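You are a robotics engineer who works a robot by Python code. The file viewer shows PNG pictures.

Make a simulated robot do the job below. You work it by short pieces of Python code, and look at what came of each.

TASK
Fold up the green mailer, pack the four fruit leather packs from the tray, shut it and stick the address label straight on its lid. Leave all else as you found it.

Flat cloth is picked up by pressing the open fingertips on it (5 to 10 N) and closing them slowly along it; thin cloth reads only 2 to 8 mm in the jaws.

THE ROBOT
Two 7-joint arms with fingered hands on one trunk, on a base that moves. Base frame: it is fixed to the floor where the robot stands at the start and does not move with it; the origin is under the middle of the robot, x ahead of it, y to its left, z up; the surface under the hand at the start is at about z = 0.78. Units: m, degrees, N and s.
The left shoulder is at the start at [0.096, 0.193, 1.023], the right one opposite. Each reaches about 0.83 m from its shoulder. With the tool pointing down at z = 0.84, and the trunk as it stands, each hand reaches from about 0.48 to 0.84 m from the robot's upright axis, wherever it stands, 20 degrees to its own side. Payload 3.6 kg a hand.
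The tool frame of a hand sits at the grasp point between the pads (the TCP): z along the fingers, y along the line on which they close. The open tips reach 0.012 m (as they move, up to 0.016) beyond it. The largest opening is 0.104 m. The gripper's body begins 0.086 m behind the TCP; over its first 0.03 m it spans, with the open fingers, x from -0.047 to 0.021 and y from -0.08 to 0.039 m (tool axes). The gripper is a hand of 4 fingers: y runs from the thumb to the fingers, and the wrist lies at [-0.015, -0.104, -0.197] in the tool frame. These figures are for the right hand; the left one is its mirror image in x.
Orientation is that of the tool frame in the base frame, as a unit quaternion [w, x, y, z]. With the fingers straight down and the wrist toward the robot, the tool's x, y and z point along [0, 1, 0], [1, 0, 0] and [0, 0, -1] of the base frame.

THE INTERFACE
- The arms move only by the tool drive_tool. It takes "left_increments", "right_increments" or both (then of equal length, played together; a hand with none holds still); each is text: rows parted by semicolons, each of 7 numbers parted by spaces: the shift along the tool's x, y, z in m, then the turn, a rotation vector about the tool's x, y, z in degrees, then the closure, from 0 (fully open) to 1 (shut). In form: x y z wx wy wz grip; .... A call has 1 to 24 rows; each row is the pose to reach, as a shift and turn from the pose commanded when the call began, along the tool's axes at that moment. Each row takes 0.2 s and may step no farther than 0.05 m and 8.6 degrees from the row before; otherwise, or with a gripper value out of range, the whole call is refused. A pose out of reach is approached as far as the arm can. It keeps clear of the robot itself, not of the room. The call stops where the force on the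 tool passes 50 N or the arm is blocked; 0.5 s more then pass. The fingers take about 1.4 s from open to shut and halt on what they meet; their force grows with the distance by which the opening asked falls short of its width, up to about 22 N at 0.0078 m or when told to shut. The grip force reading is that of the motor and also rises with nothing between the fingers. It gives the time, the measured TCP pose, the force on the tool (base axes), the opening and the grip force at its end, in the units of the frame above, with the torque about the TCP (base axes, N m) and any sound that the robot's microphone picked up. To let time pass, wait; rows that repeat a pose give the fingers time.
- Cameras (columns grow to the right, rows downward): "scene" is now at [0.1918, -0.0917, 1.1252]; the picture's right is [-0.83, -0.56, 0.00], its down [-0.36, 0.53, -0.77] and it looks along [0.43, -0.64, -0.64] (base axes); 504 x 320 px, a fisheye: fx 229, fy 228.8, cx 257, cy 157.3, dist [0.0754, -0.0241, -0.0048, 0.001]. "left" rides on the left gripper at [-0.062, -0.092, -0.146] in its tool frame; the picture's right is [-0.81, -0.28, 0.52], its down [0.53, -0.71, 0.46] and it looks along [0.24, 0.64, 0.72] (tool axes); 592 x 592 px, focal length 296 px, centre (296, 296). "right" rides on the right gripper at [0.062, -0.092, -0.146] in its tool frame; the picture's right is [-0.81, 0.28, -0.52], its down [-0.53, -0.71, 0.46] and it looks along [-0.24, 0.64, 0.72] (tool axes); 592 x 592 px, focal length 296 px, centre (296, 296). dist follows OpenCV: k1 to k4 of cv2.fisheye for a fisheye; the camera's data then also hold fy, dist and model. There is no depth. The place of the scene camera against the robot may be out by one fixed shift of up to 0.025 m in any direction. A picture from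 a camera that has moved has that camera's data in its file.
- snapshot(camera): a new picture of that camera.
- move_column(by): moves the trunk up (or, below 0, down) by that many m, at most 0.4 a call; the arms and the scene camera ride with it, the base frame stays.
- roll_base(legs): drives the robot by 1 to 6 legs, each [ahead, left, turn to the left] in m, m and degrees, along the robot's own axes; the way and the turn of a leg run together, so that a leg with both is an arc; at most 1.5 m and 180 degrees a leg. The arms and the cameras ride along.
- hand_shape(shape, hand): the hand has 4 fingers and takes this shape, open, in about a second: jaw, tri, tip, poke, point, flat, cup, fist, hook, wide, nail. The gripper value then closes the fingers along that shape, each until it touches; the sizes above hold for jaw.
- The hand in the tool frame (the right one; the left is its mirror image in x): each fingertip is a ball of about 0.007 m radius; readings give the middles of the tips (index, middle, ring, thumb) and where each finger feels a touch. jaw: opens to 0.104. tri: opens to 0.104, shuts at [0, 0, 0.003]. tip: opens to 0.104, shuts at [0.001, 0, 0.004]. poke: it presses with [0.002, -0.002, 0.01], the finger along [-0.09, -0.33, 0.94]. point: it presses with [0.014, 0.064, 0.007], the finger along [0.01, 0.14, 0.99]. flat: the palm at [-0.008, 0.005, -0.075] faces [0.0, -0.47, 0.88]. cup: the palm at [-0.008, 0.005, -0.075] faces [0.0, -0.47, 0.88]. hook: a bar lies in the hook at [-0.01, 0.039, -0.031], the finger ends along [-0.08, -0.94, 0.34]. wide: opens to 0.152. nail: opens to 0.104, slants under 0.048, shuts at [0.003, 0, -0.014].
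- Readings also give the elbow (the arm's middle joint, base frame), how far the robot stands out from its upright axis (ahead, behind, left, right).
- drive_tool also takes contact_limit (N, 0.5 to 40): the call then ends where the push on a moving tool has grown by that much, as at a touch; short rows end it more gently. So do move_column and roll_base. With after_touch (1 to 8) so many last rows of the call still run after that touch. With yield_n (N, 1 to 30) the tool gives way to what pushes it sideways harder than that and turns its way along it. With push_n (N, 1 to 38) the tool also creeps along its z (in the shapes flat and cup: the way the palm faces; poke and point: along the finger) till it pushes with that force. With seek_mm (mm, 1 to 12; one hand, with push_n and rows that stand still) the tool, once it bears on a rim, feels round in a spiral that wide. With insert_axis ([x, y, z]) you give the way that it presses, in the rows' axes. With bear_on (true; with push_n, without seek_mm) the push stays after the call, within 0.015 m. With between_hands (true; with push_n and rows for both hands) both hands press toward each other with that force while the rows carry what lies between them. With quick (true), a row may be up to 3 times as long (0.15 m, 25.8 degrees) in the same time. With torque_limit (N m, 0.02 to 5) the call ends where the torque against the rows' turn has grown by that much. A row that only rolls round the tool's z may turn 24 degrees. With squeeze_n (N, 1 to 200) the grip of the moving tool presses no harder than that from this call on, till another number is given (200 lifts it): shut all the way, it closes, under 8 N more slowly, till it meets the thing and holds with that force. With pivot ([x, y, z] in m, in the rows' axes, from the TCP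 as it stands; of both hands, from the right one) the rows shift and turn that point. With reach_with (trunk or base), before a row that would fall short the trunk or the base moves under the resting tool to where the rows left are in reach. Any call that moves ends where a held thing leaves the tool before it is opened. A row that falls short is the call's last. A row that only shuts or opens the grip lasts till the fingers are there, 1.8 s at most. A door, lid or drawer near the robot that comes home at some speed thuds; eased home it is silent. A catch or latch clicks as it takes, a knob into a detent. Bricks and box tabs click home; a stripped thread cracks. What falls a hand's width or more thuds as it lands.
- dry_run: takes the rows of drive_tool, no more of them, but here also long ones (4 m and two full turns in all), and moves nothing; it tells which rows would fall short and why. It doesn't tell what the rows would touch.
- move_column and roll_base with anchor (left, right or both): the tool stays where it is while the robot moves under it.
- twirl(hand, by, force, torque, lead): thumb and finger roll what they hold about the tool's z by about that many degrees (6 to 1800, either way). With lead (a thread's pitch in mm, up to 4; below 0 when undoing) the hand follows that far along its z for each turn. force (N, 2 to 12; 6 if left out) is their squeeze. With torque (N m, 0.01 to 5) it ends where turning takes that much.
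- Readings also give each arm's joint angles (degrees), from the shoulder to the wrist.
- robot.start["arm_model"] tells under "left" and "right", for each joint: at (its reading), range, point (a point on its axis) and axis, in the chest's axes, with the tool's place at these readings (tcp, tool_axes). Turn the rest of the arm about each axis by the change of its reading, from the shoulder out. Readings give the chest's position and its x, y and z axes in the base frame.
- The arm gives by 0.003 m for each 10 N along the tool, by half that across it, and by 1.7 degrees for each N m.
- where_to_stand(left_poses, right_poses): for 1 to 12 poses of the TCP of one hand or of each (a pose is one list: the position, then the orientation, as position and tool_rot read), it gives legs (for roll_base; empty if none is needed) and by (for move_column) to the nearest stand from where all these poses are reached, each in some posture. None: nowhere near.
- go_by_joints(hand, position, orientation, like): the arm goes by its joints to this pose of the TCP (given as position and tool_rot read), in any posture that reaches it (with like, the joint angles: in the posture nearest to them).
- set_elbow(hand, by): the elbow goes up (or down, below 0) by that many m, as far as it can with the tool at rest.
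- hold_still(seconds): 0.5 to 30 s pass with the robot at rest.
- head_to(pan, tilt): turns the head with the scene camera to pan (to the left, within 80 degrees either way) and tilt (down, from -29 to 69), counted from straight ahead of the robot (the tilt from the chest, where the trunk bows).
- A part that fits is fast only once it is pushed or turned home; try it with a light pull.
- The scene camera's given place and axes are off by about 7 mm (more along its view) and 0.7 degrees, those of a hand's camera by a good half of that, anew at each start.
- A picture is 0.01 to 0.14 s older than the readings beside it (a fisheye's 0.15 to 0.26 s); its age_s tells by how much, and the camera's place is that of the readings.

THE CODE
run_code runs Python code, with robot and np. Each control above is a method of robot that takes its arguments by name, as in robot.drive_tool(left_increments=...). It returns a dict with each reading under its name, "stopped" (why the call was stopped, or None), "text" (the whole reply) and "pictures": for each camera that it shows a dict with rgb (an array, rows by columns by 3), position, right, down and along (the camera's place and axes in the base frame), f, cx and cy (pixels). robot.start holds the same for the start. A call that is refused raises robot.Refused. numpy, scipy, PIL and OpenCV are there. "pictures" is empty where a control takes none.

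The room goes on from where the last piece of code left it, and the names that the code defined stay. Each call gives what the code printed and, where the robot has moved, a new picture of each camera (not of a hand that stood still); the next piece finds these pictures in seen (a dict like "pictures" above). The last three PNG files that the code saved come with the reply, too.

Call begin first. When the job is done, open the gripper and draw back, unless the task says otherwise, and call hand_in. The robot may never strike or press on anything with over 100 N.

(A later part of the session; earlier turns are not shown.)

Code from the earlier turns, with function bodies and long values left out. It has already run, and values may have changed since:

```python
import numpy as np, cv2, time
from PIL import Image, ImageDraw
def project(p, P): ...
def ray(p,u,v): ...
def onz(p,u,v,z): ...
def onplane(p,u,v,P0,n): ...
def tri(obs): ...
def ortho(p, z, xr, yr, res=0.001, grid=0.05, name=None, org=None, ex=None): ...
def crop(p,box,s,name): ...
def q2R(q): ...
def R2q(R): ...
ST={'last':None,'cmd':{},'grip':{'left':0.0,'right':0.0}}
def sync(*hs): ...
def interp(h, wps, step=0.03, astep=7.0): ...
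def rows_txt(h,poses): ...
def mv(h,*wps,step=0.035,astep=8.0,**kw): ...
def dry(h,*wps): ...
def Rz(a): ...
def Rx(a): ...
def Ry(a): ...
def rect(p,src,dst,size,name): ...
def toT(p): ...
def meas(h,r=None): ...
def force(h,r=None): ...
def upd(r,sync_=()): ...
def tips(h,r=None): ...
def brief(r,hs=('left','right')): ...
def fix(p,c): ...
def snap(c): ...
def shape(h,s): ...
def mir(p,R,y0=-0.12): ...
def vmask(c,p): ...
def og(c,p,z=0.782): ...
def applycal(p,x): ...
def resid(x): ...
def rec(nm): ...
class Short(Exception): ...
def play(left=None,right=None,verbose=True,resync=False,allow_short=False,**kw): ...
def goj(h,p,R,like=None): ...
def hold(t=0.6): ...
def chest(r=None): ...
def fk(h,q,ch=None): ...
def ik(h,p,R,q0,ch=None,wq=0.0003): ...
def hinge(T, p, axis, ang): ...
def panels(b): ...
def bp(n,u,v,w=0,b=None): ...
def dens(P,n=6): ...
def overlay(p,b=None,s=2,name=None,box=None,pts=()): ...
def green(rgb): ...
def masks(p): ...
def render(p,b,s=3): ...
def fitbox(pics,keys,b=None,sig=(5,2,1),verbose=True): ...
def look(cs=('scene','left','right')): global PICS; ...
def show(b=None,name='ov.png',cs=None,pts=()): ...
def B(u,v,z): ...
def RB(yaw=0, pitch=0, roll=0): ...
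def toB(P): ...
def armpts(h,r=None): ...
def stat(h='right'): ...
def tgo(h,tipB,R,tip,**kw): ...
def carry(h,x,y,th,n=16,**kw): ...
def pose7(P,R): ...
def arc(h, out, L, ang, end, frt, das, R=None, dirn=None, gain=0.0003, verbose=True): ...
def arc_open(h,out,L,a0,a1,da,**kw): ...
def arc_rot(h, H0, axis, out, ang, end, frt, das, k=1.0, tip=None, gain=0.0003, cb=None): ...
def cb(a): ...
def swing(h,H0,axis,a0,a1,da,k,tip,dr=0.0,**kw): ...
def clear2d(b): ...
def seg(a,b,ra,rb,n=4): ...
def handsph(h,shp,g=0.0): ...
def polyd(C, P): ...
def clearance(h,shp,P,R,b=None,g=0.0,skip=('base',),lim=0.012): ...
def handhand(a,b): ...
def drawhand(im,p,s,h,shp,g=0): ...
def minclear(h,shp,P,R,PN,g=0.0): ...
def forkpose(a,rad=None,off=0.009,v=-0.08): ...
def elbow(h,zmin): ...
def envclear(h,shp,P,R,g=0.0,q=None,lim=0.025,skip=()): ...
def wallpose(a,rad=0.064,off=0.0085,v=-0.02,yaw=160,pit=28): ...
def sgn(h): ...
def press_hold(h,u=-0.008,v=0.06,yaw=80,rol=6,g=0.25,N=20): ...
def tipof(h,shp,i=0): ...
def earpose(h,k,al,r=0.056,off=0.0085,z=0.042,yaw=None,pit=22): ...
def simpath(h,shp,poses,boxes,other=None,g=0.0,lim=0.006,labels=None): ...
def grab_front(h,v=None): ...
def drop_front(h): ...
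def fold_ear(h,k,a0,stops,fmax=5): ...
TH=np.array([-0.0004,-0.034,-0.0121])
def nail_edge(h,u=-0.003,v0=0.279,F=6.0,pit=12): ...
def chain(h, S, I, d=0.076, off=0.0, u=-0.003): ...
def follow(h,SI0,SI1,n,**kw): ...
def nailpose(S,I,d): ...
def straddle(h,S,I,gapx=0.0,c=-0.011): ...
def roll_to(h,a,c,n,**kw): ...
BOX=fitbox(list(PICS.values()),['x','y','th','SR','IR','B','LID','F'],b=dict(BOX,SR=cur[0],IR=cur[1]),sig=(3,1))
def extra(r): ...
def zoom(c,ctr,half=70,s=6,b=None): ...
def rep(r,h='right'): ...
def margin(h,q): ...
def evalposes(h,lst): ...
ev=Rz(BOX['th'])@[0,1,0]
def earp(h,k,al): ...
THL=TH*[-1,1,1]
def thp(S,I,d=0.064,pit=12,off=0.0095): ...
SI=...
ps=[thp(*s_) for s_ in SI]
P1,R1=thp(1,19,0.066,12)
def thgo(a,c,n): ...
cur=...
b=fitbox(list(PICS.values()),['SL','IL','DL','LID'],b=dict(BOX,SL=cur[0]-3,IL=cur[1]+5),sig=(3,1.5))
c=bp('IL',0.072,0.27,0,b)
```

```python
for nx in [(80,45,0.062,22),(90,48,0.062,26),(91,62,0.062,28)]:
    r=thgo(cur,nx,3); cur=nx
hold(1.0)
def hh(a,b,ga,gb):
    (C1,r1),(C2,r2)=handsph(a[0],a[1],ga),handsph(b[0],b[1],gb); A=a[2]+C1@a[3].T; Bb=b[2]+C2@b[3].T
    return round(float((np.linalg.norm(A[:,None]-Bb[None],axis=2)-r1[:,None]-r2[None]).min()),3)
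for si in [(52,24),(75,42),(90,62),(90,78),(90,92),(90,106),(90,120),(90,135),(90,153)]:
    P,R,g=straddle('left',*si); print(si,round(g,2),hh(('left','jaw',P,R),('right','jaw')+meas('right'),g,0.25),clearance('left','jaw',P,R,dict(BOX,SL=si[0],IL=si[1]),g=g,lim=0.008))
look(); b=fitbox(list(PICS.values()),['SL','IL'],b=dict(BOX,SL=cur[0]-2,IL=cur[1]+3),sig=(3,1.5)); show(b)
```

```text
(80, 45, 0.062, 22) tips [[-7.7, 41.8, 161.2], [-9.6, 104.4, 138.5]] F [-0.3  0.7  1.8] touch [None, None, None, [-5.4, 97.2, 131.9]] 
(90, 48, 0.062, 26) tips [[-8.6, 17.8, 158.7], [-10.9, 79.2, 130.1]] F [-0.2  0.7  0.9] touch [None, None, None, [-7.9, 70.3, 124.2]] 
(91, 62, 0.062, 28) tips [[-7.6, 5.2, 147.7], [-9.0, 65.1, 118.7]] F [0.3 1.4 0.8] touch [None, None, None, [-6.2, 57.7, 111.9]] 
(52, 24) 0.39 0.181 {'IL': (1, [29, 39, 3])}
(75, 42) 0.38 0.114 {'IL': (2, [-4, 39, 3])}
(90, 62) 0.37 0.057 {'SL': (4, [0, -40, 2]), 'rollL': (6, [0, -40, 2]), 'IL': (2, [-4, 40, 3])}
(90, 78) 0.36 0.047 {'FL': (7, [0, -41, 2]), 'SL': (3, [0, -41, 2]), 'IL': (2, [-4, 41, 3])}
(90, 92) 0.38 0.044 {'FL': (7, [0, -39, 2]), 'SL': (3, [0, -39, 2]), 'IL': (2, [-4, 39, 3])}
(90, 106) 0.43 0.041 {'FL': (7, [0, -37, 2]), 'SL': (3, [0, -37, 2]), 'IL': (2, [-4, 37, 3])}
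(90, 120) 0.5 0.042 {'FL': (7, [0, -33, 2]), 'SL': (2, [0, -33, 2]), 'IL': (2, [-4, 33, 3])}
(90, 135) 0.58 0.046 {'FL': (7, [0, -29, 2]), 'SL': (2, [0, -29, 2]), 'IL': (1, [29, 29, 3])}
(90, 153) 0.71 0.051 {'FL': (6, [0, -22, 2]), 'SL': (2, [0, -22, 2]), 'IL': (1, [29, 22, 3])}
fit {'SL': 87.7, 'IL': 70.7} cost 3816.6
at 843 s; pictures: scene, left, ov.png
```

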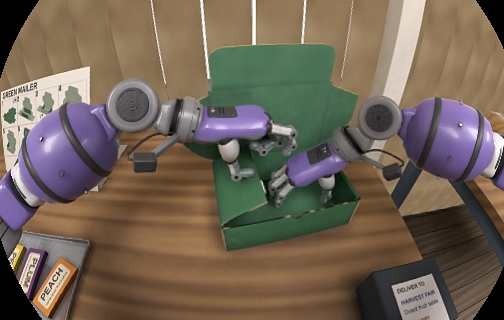

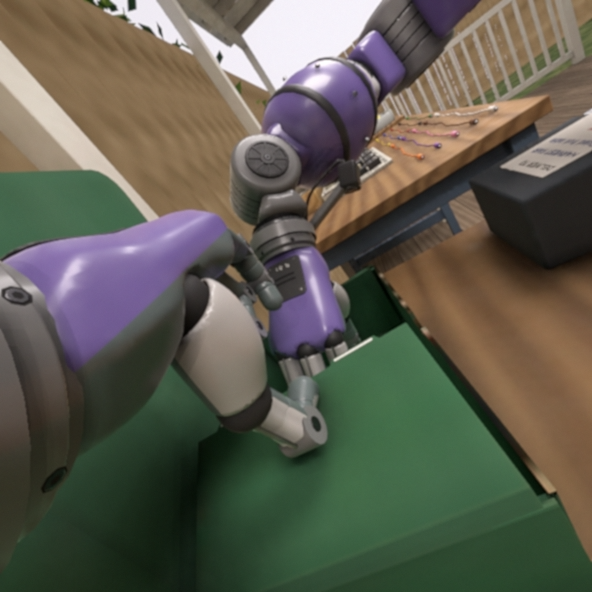

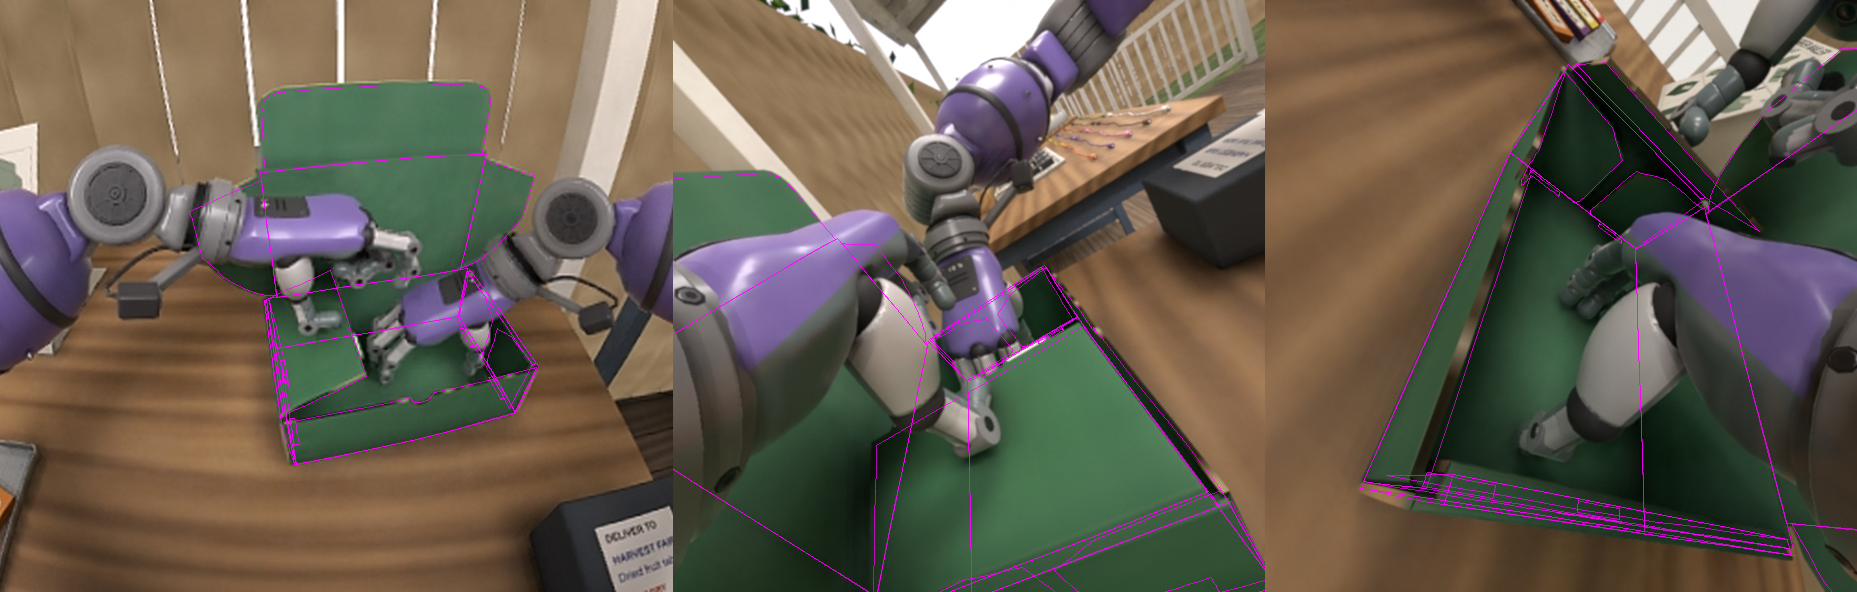

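```python
for nx in [(78,45,0.062,24),(62,35,0.062,20),(48,28,0.062,18)]:
    r=thgo(cur,nx,3); cur=nx
P,R=ST['cmd']['left']
look(); b=fitbox(list(PICS.values()),['SL','IL'],b=dict(BOX,SL=62,IL=35),sig=(3,1.5)); show(b)
print(clearance('left','nail',P,R,b,g=0.5,lim=0.03))
```

```text
(78, 45, 0.062, 24) tips [[-7.3, 47.2, 163.7], [-8.6, 107.8, 137.9]] F [-0.1  0.2  0.2] touch [None, None, None, [-5.7, 101.2, 131.3]] 
(62, 35, 0.062, 20) tips [[-7.2, 95.9, 157.2], [-6.9, 159.6, 135.0]] F [ 0.9 -0.3  1.4] touch None 
(48, 28, 0.062, 18) tips [[-6.5, 136.1, 141.3], [-6.0, 200.5, 121.4]] F [0.  1.1 1.8] touch [None, [3.6, 171.5, 143.3], None, None] 
fit {'SL': 50.4, 'IL': 41.5} cost 3734.5
{'IL': (1, [11, 8, -28])}
at 846 s; pictures: scene, left, ov.png
```

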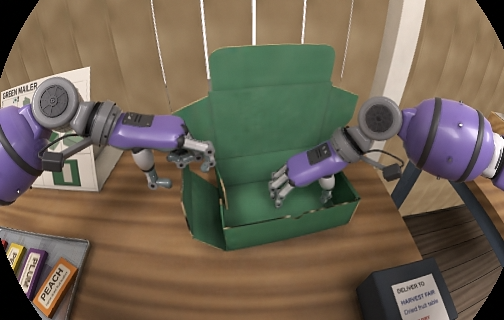

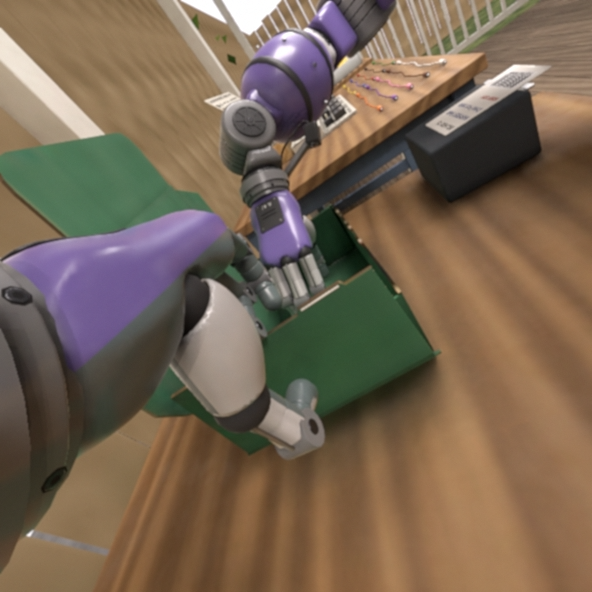

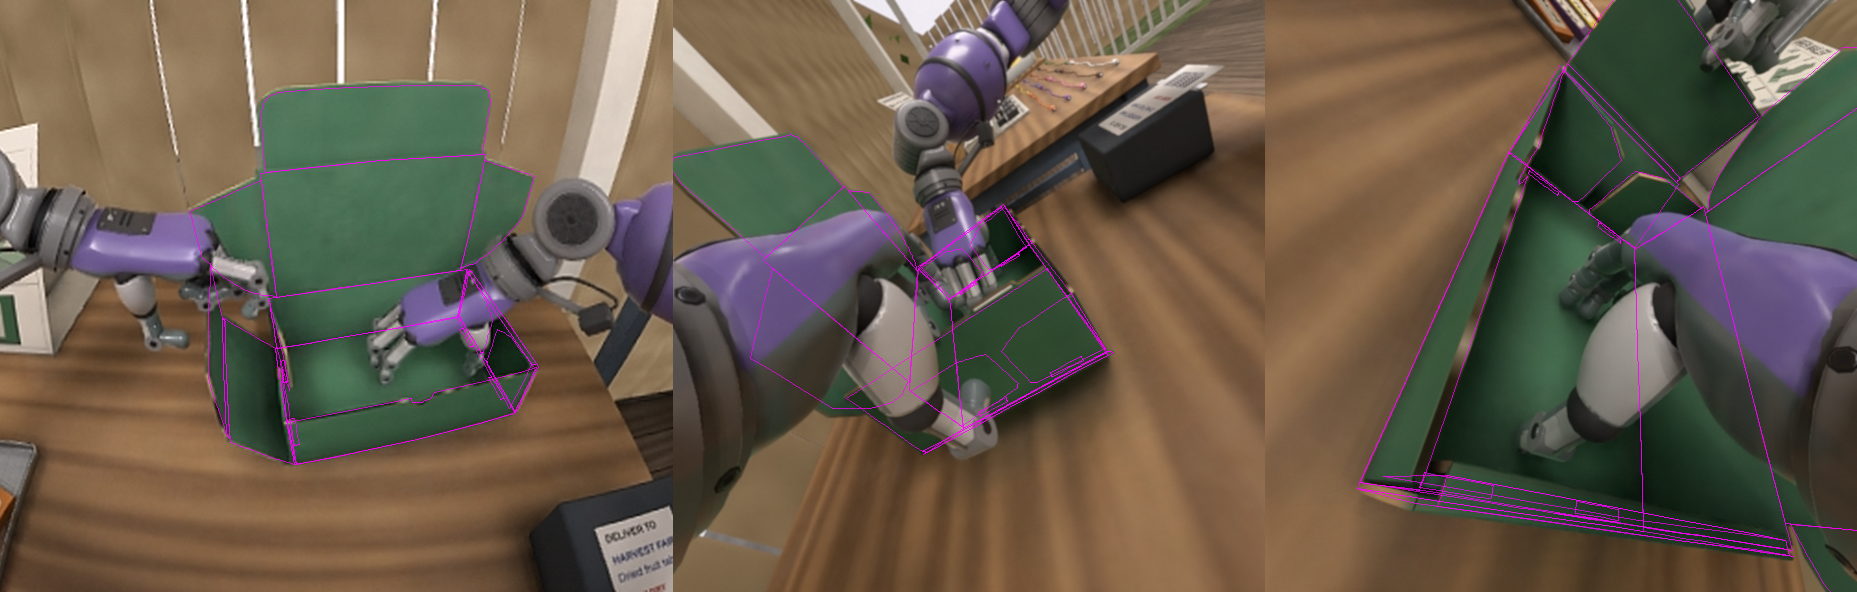

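```python
mv('left',(P-ev*0.012+[0,0,0.015],R),(P-ev*0.015+[0,0,0.05],R),(P+ev*0.07+[0,0,0.06],R),step=0.02,verbose=False); stat('left')
shape('left','jaw'); sync('left')
look(); b=fitbox(list(PICS.values()),['SL','IL'],b=dict(BOX,SL=60,IL=38),sig=(3,1.5)); show(b)
P,R,g=straddle('left',48,28)
print(clearance('left','jaw',P,R,b,g=g,lim=0.03), envclear('left','jaw',P,R,g=g,q=ik('left',P,R,ST['last']['left_joint angles'])[0],lim=0.06), toB(P), toB(meas('left')[0]))
```

```text
tips [[-6.5, 203.8, 200.3], [-6.0, 268.2, 180.4]] F [-0.4 -0.6  0.2] touch None 
fit {'SL': 53.8, 'IL': 31.0} cost 3283.0
{'IL': (18, [-4, 39, 3])} {'card': (59, 54)} [-0.011       0.23136993  0.10278275] [-0.0066716   0.23187005  0.1794    ]
at 849 s; pictures: scene, left, ov.png
```

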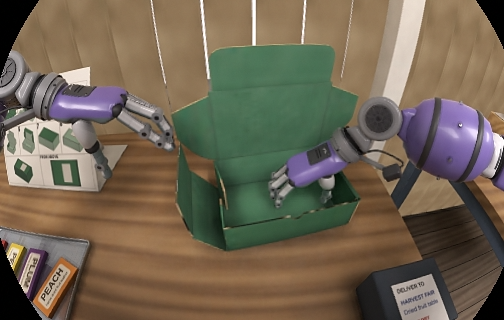

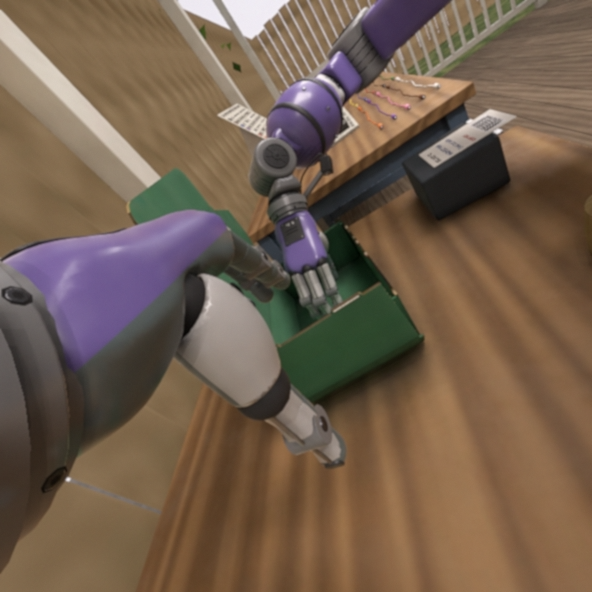

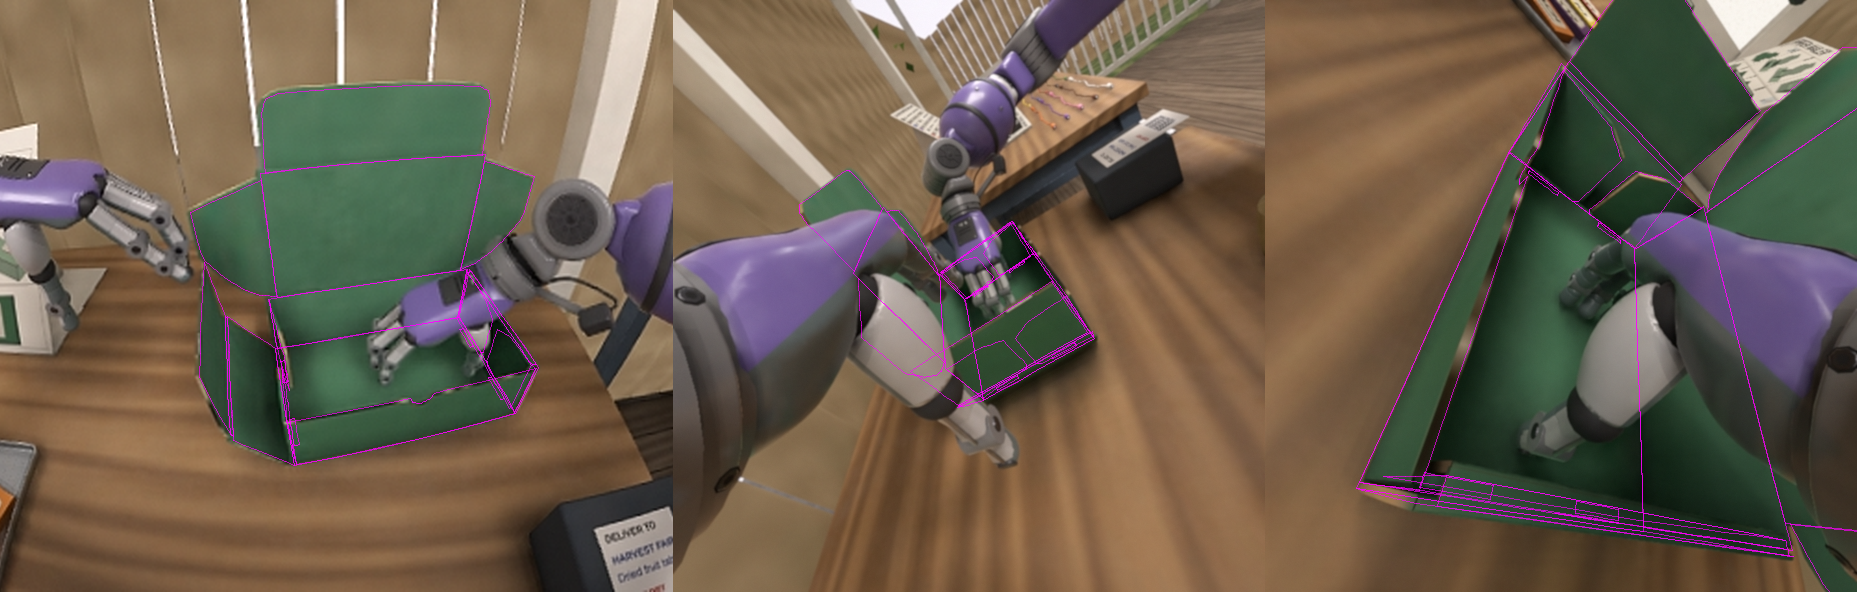

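```python
mv('left',(P+ev*0.02+[0,0,0.06],R,g),(P,R,g),step=0.025,verbose=False); stat('left')
cur=(48,28)
for nx,n in [((60,40),3),((75,46),3),((90,62),4),((90,78),3),((90,92),3)]:
    r=roll_to('left',cur,nx,n); cur=nx
    if np.linalg.norm(force('left'))>8: print('FORCE'); break
look(); show(dict(BOX,SL=cur[0],IL=cur[1]))
```

```text
tips [[-17.9, 197.8, 122.1], [-11.9, 263.0, 78.5]] F [-0.4 -0.1 -0.3] touch None 
(60, 40) gap 0.0646 gf 0.1 {} tips [[-17.9, 156.0, 135.3], [-12.1, 220.7, 90.8]] F [0.6 0.7 0.5] touch None 
(75, 46) gap 0.0637 gf 0.1 {} tips [[-18.3, 115.6, 137.2], [-11.8, 181.3, 91.6]] F [0.3 0.8 0.1] touch [[-22.8, 110.1, 133.0], None, None, None] 
(90, 62) gap 0.0665 gf 0.1 {} tips [[-18.4, 67.6, 119.0], [-12.2, 132.8, 71.0]] F [0.9 1.3 1.2] touch [None, [-1.7, 63.4, 111.9], None, [-11.9, 126.5, 70.8]] 
(90, 78) gap 0.0678 gf 0.0 {} tips [[-18.5, 60.3, 105.1], [-12.7, 131.1, 63.0]] F [0.  1.6 2.4] touch [None, [-0.7, 54.1, 99.4], None, [-12.5, 124.8, 63.0]] 
(90, 92) gap 0.0649 gf 3.6 {} tips [[-17.6, 61.3, 89.6], [-12.0, 131.5, 57.1]] F [-0.6  4.5  3.3] touch [[-16.6, 61.7, 83.7], [0.1, 56.5, 82.5], None, [-11.6, 125.8, 56.9]]
at 856 s; pictures: scene, left, ov.png
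```

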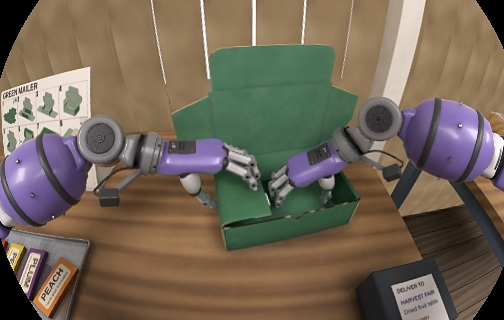

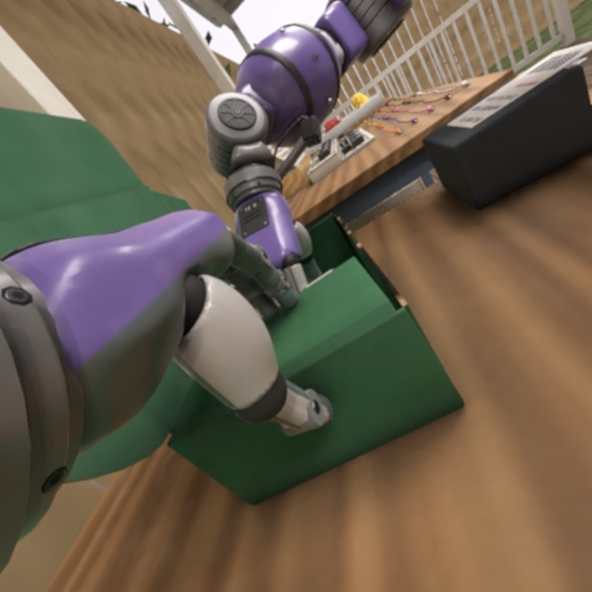

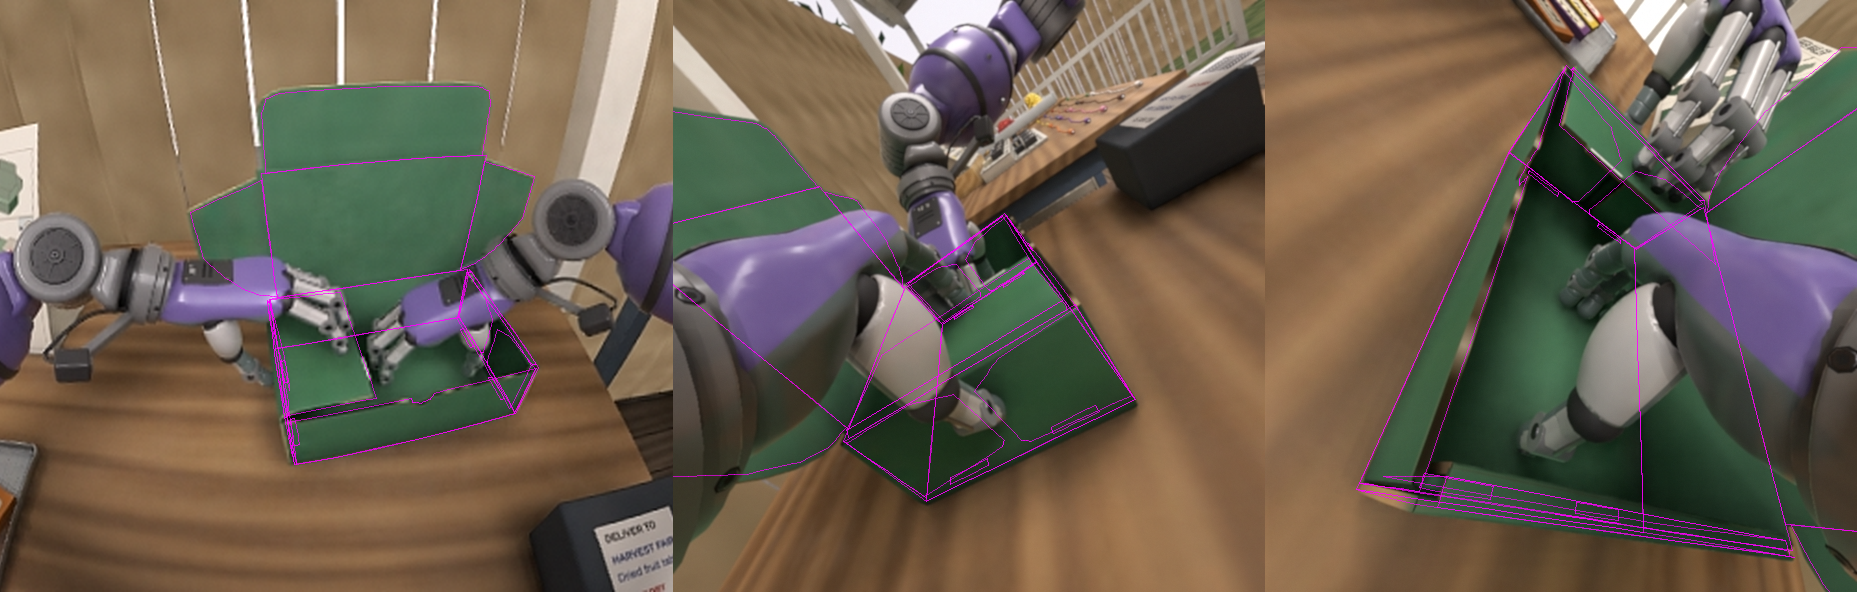

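```python
BOX['x']+=ev[0]*0.0015; BOX['y']+=ev[1]*0.0015
for nx,n in [((90,106),3),((90,120),3),((90,135),3),((90,150),3)]:
    r=roll_to('left',cur,nx,n); cur=nx
    if np.linalg.norm(force('left'))>10: print('FORCE'); break
look(); show(dict(BOX,SL=cur[0],IL=cur[1]))
```

```text
(90, 106) gap 0.0591 gf 4.9 {} tips [[-18.5, 60.6, 76.4], [-12.6, 130.1, 52.6]] F [-1.2  2.9  4.8] touch [[-17.3, 63.0, 71.2], [0.2, 58.1, 69.6], None, [-12.5, 123.9, 52.2]] 
(90, 120) gap 0.0526 gf 4.8 {} tips [[-16.7, 65.8, 61.7], [-12.2, 130.0, 46.3]] F [0.6 1.9 3.8] touch [[-18.3, 68.5, 57.5], None, None, [-12.4, 124.2, 46.8]] 
(90, 135) gap 0.0457 gf 6.9 {} tips [[-19.8, 72.4, 50.3], [-13.3, 130.0, 42.9]] F [-0.9  1.7  1.8] touch [[-20.2, 76.0, 46.3], None, [13.2, 80.3, 49.5], [-13.4, 124.3, 42.7]] 
(90, 150) gap 0.0312 gf 5.9 {} tips [[-18.7, 91.1, 41.4], [-14.2, 129.8, 39.3]] F [-0.5  7.2  5.3] touch [[-18.6, 97.1, 38.9], None, None, [-13.5, 124.0, 40.7]]
at 861 s; pictures: scene, left, ov.png
```

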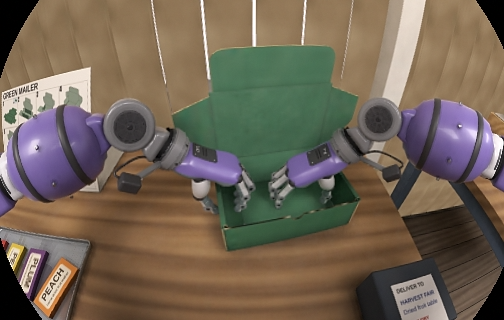

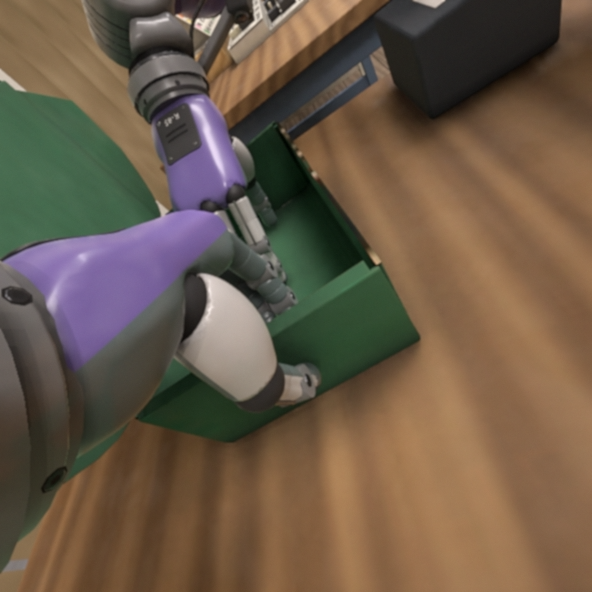

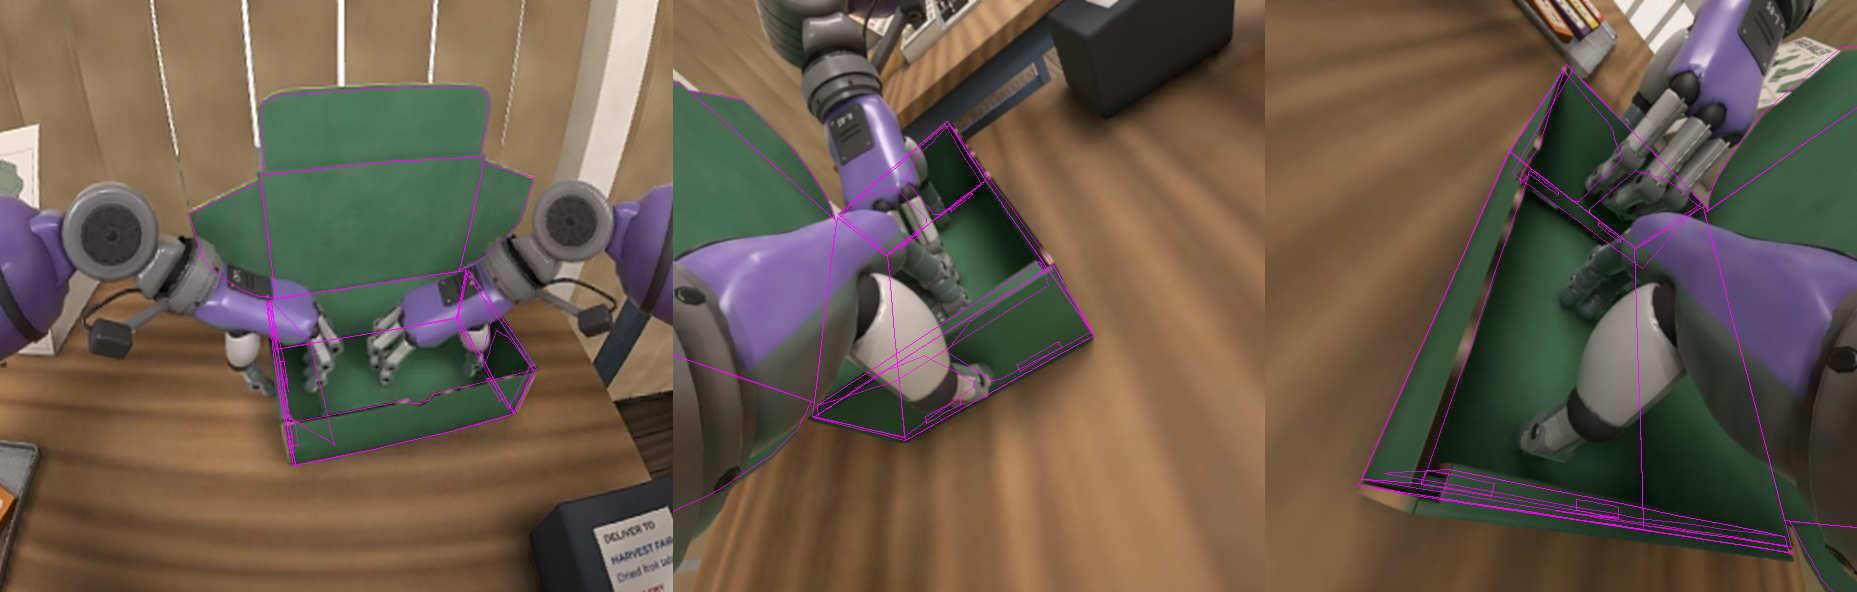

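```python
print(toB(ST['cmd']['left'][0]),ST['grip']['left'])
r=mv('left',(B(-0.011,0.106,0.038),RB(-90,3),0.60),verbose=False); rep(r,'left')
r=mv('left',(B(-0.011,0.105,0.018),RB(-90,2),0.60),step=0.008,verbose=False); rep(r,'left')
r=mv('left',(B(-0.011,0.105,0.021),RB(-90,2),0.60),verbose=False); rep(r,'left')
for v,z,p,g in [(0.109,0.021,3,0.70),(0.112,0.022,5,0.78),(0.114,0.022,7,0.86),(0.115,0.023,9,1.0),(0.116,0.023,12,1.0)]:
    r=mv('left',(B(-0.011,v,z),RB(-90,p),g),verbose=False); rep(r,'left')
    if np.linalg.norm(force('left'))>14: print('FORCE'); break
look(); Image.fromarray(np.hstack([zoom('right',B(-0.03,0.113,0.01),60,8),zoom('scene',B(0,0.113,0.04),40,12)])).save('z.png')
```

```text
[-0.011       0.10602863  0.04239489] 0.6870729105411983
gap 0.0352 gf 0.1 {} tips [[-19.8, 85.9, 38.7], [-13.3, 130.5, 35.1]] F [1.  0.5 1.9] touch [[-19.3, 91.0, 35.8], None, None, [-13.6, 123.6, 35.4]] 
gap 0.04 gf 0.0 {} tips [[-19.4, 82.1, 16.6], [-13.4, 132.0, 15.6]] F [0.1 1.1 2.6] touch [[-18.4, 88.1, 14.0], None, None, [-13.2, 124.9, 16.2]] 
gap 0.0397 gf 0.1 {} tips [[-19.0, 80.5, 19.0], [-13.0, 130.5, 18.0]] F [ 0.3  0.6 -0.6] touch [[-19.1, 86.6, 16.6], None, None, [-11.9, 123.3, 18.6]] 
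gap 0.0326 gf 15.0 {} tips [[-18.9, 91.8, 18.8], [-14.5, 130.2, 17.8]] F [-0.9  5.2  0.5] touch [[-17.8, 97.5, 17.3], None, None, [-13.7, 125.6, 18.6]] 
gap 0.0212 gf 9.2 {} tips [[-18.4, 101.0, 19.1], [-12.6, 129.3, 19.9]] F [-0.6  6.   0. ] touch [[-18.1, 105.5, 18.6], [-1.2, 105.1, 19.3], None, [-13.0, 124.2, 18.4]] 
gap 0.0176 gf 15.1 {} tips [[-15.6, 102.8, 19.8], [-12.3, 128.8, 17.0]] F [-1.1  6.3 -0.5] touch [[-16.3, 107.9, 18.3], [-1.0, 108.5, 19.3], [16.5, 108.7, 22.3], [-12.4, 123.6, 17.7]] 
gap 0.014 gf 22.2 {} tips [[-17.9, 110.9, 19.7], [-13.5, 127.8, 17.9]] F [-1.2  8.6 -2.4] touch [[-17.9, 114.6, 19.1], [-0.6, 114.8, 20.8], [15.1, 114.6, 23.6], [-13.2, 124.4, 18.0]] 
gap 0.0114 gf 22.0 {} tips [[-18.2, 109.7, 21.5], [-12.8, 128.3, 18.1]] F [-0.2  7.2 -1.5] touch [[-18.4, 114.5, 21.9], [-3.0, 113.2, 21.7], [13.8, 114.1, 25.1], [-12.8, 123.3, 19.3]]
at 867 s; pictures: scene, left, z.png
```

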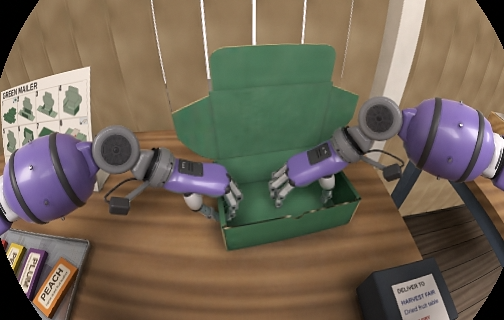

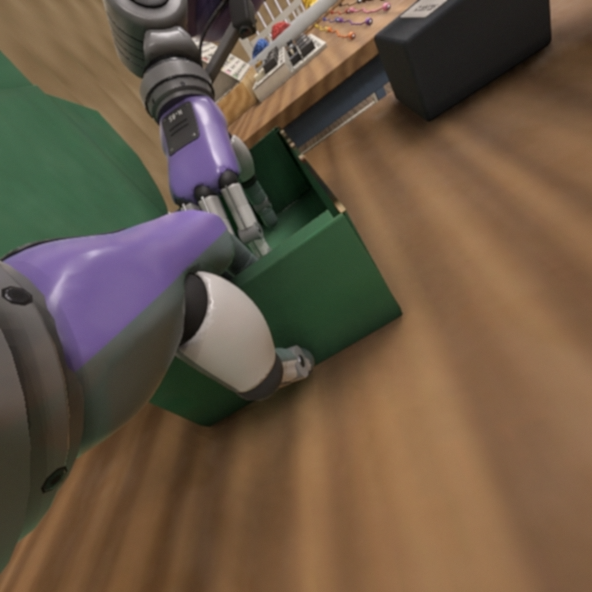

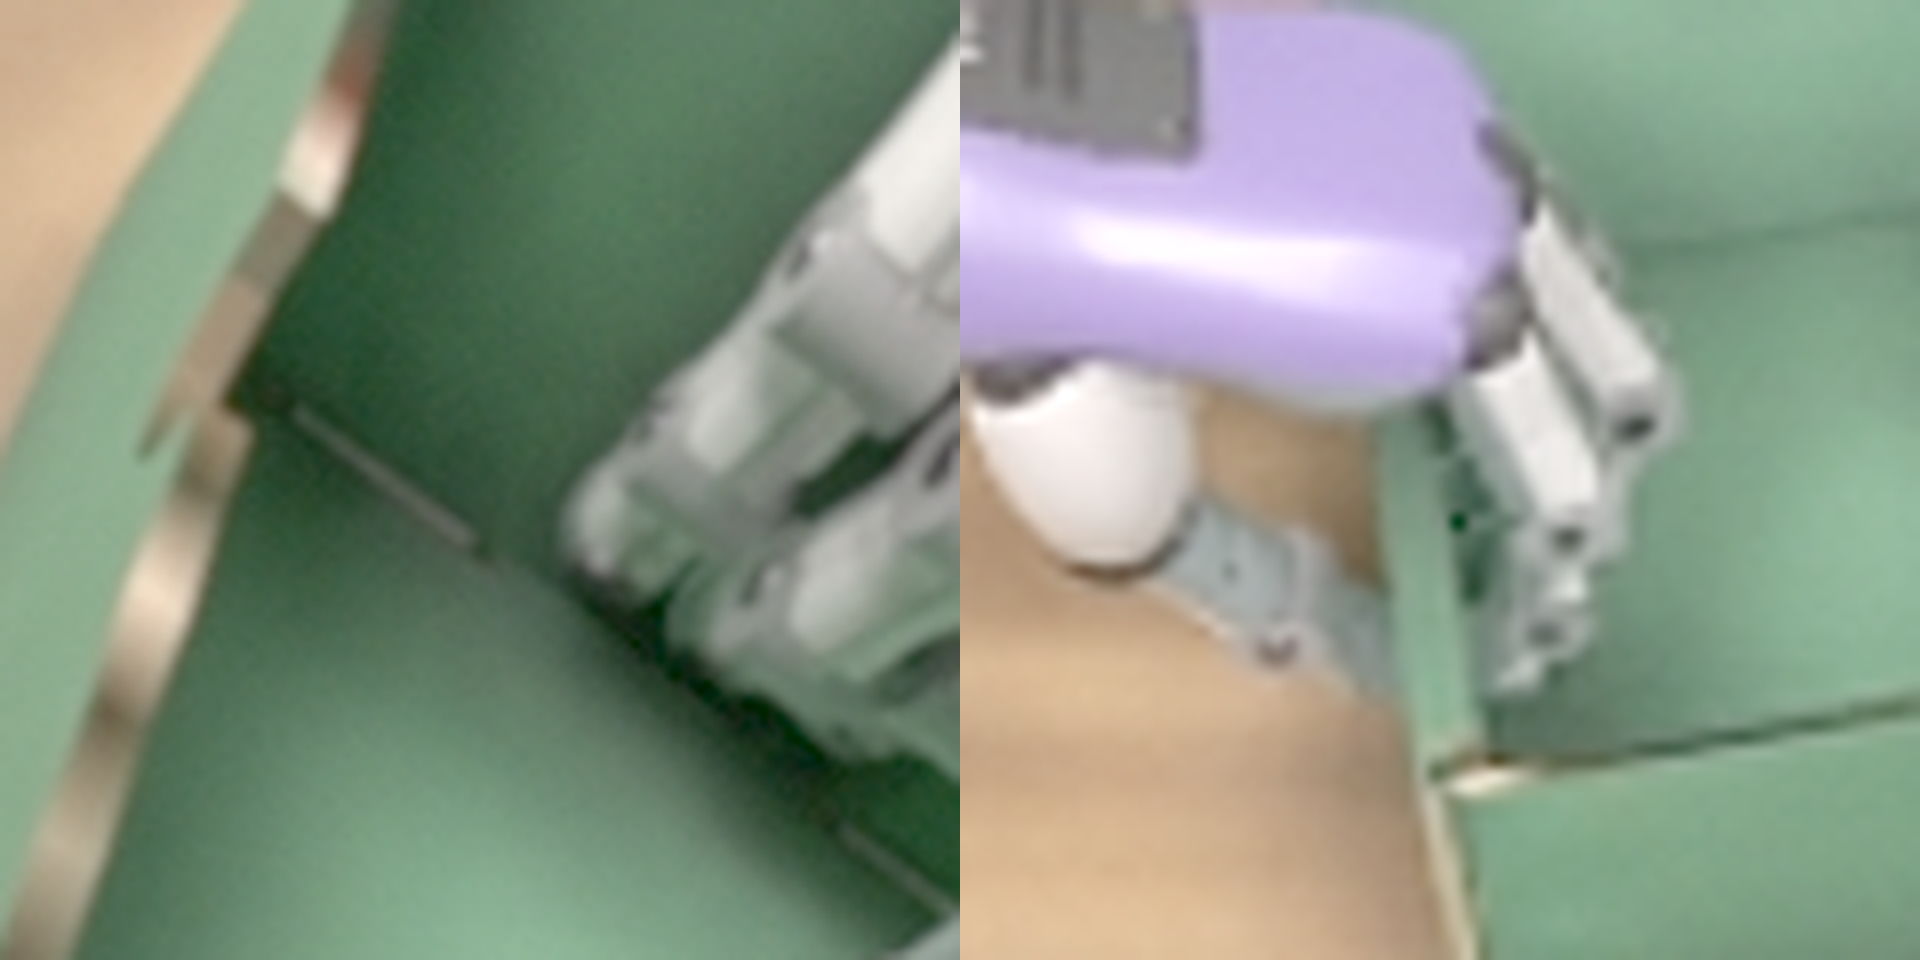

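```python
for v,z,p,g in [(0.118,0.023,14,1.0),(0.1195,0.023,15,1.0),(0.1195,0.023,15,1.0),(0.119,0.023,12,1.0)]:
    r=mv('left',(B(-0.011,v,z),RB(-90,p),g),verbose=False); rep(r,'left')
if r['left_finger_gap']<0.0098:
    for g in (0.9,0.84,0.76):
        r=mv('left',(None,None,g),verbose=False); rep(r,'left')
look(); Image.fromarray(np.hstack([zoom('right',B(-0.03,0.113,0.01),60,8),zoom('scene',B(0,0.113,0.04),40,12)])).save('z.png')
```

```text
gap 0.0113 gf 22.2 {} tips [[-18.5, 109.6, 19.6], [-12.6, 128.2, 17.4]] F [-0.3  3.1 -1.8] touch [[-18.6, 113.4, 20.2], [-1.9, 113.9, 21.6], [14.9, 114.0, 23.2], [-12.6, 123.4, 17.6]] 
gap 0.0114 gf 22.5 {} tips [[-17.9, 109.4, 21.4], [-13.5, 129.3, 17.6]] F [ 0.7  0.8 -1.8] touch [[-18.6, 114.0, 20.7], [-2.1, 113.7, 21.5], [14.8, 113.9, 24.4], [-12.4, 124.0, 17.8]] 
gap 0.0114 gf 22.2 {} tips [[-17.9, 109.3, 21.6], [-13.4, 129.1, 17.6]] F [-0.7  3.1 -3.2] touch [[-18.9, 114.0, 20.3], [-1.7, 114.7, 21.5], [14.6, 114.7, 24.3], [-13.5, 123.4, 17.2]] 
gap 0.0108 gf 21.7 {} tips [[-18.1, 108.9, 21.6], [-12.8, 127.9, 17.8]] F [ 0.5  2.1 -3.2] touch [[-19.1, 114.4, 20.2], [-2.1, 114.1, 21.4], [15.1, 114.2, 24.7], [-12.4, 123.9, 17.1]]
at 869 s; pictures: scene, z.png
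```

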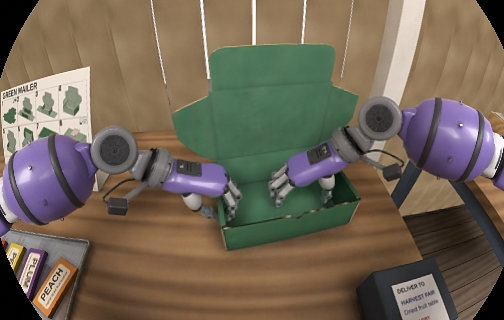

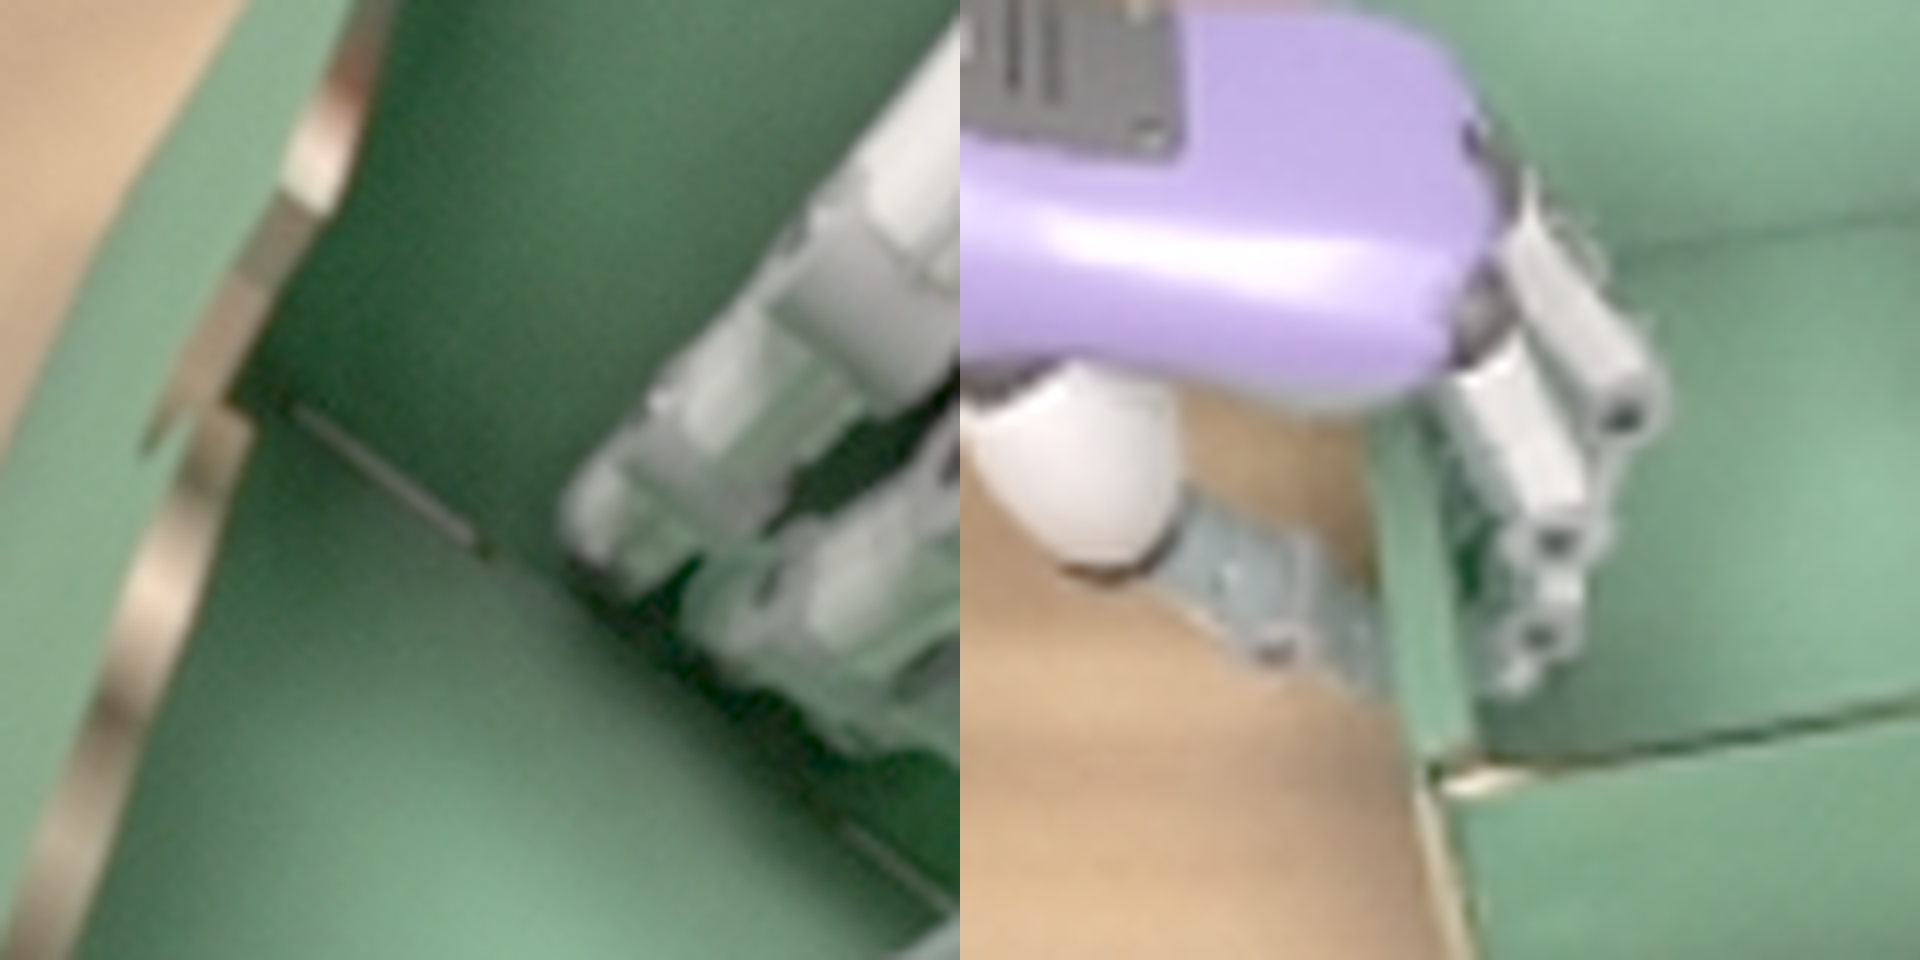

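```python
for g in (0.9,0.84,0.76):
    r=mv('left',(None,None,g),verbose=False); rep(r,'left')
look(); Image.fromarray(np.hstack([zoom('right',B(-0.03,0.113,0.01),60,8),zoom('scene',B(0,0.113,0.04),40,12)])).save('z.png')
```

```text
gap 0.0114 gf 0.1 {} tips [[-19.0, 108.4, 24.8], [-12.8, 130.4, 19.2]] F [-0.1  0.2 -1. ] touch [[-19.7, 114.7, 23.1], [-1.3, 114.7, 24.3], None, [-13.3, 124.2, 19.2]] 
gap 0.0185 gf 0.0 {} tips [[-21.3, 105.4, 24.3], [-13.2, 131.6, 21.1]] F [-0.2  0.3 -1. ] touch [None, None, None, [-12.8, 124.6, 19.9]] 
gap 0.0242 gf 0.0 {} tips [[-19.8, 99.1, 24.8], [-12.8, 138.1, 17.5]] F [-0.4 -0.1  0.2] touch None
at 872 s; pictures: scene, left, z.png
```

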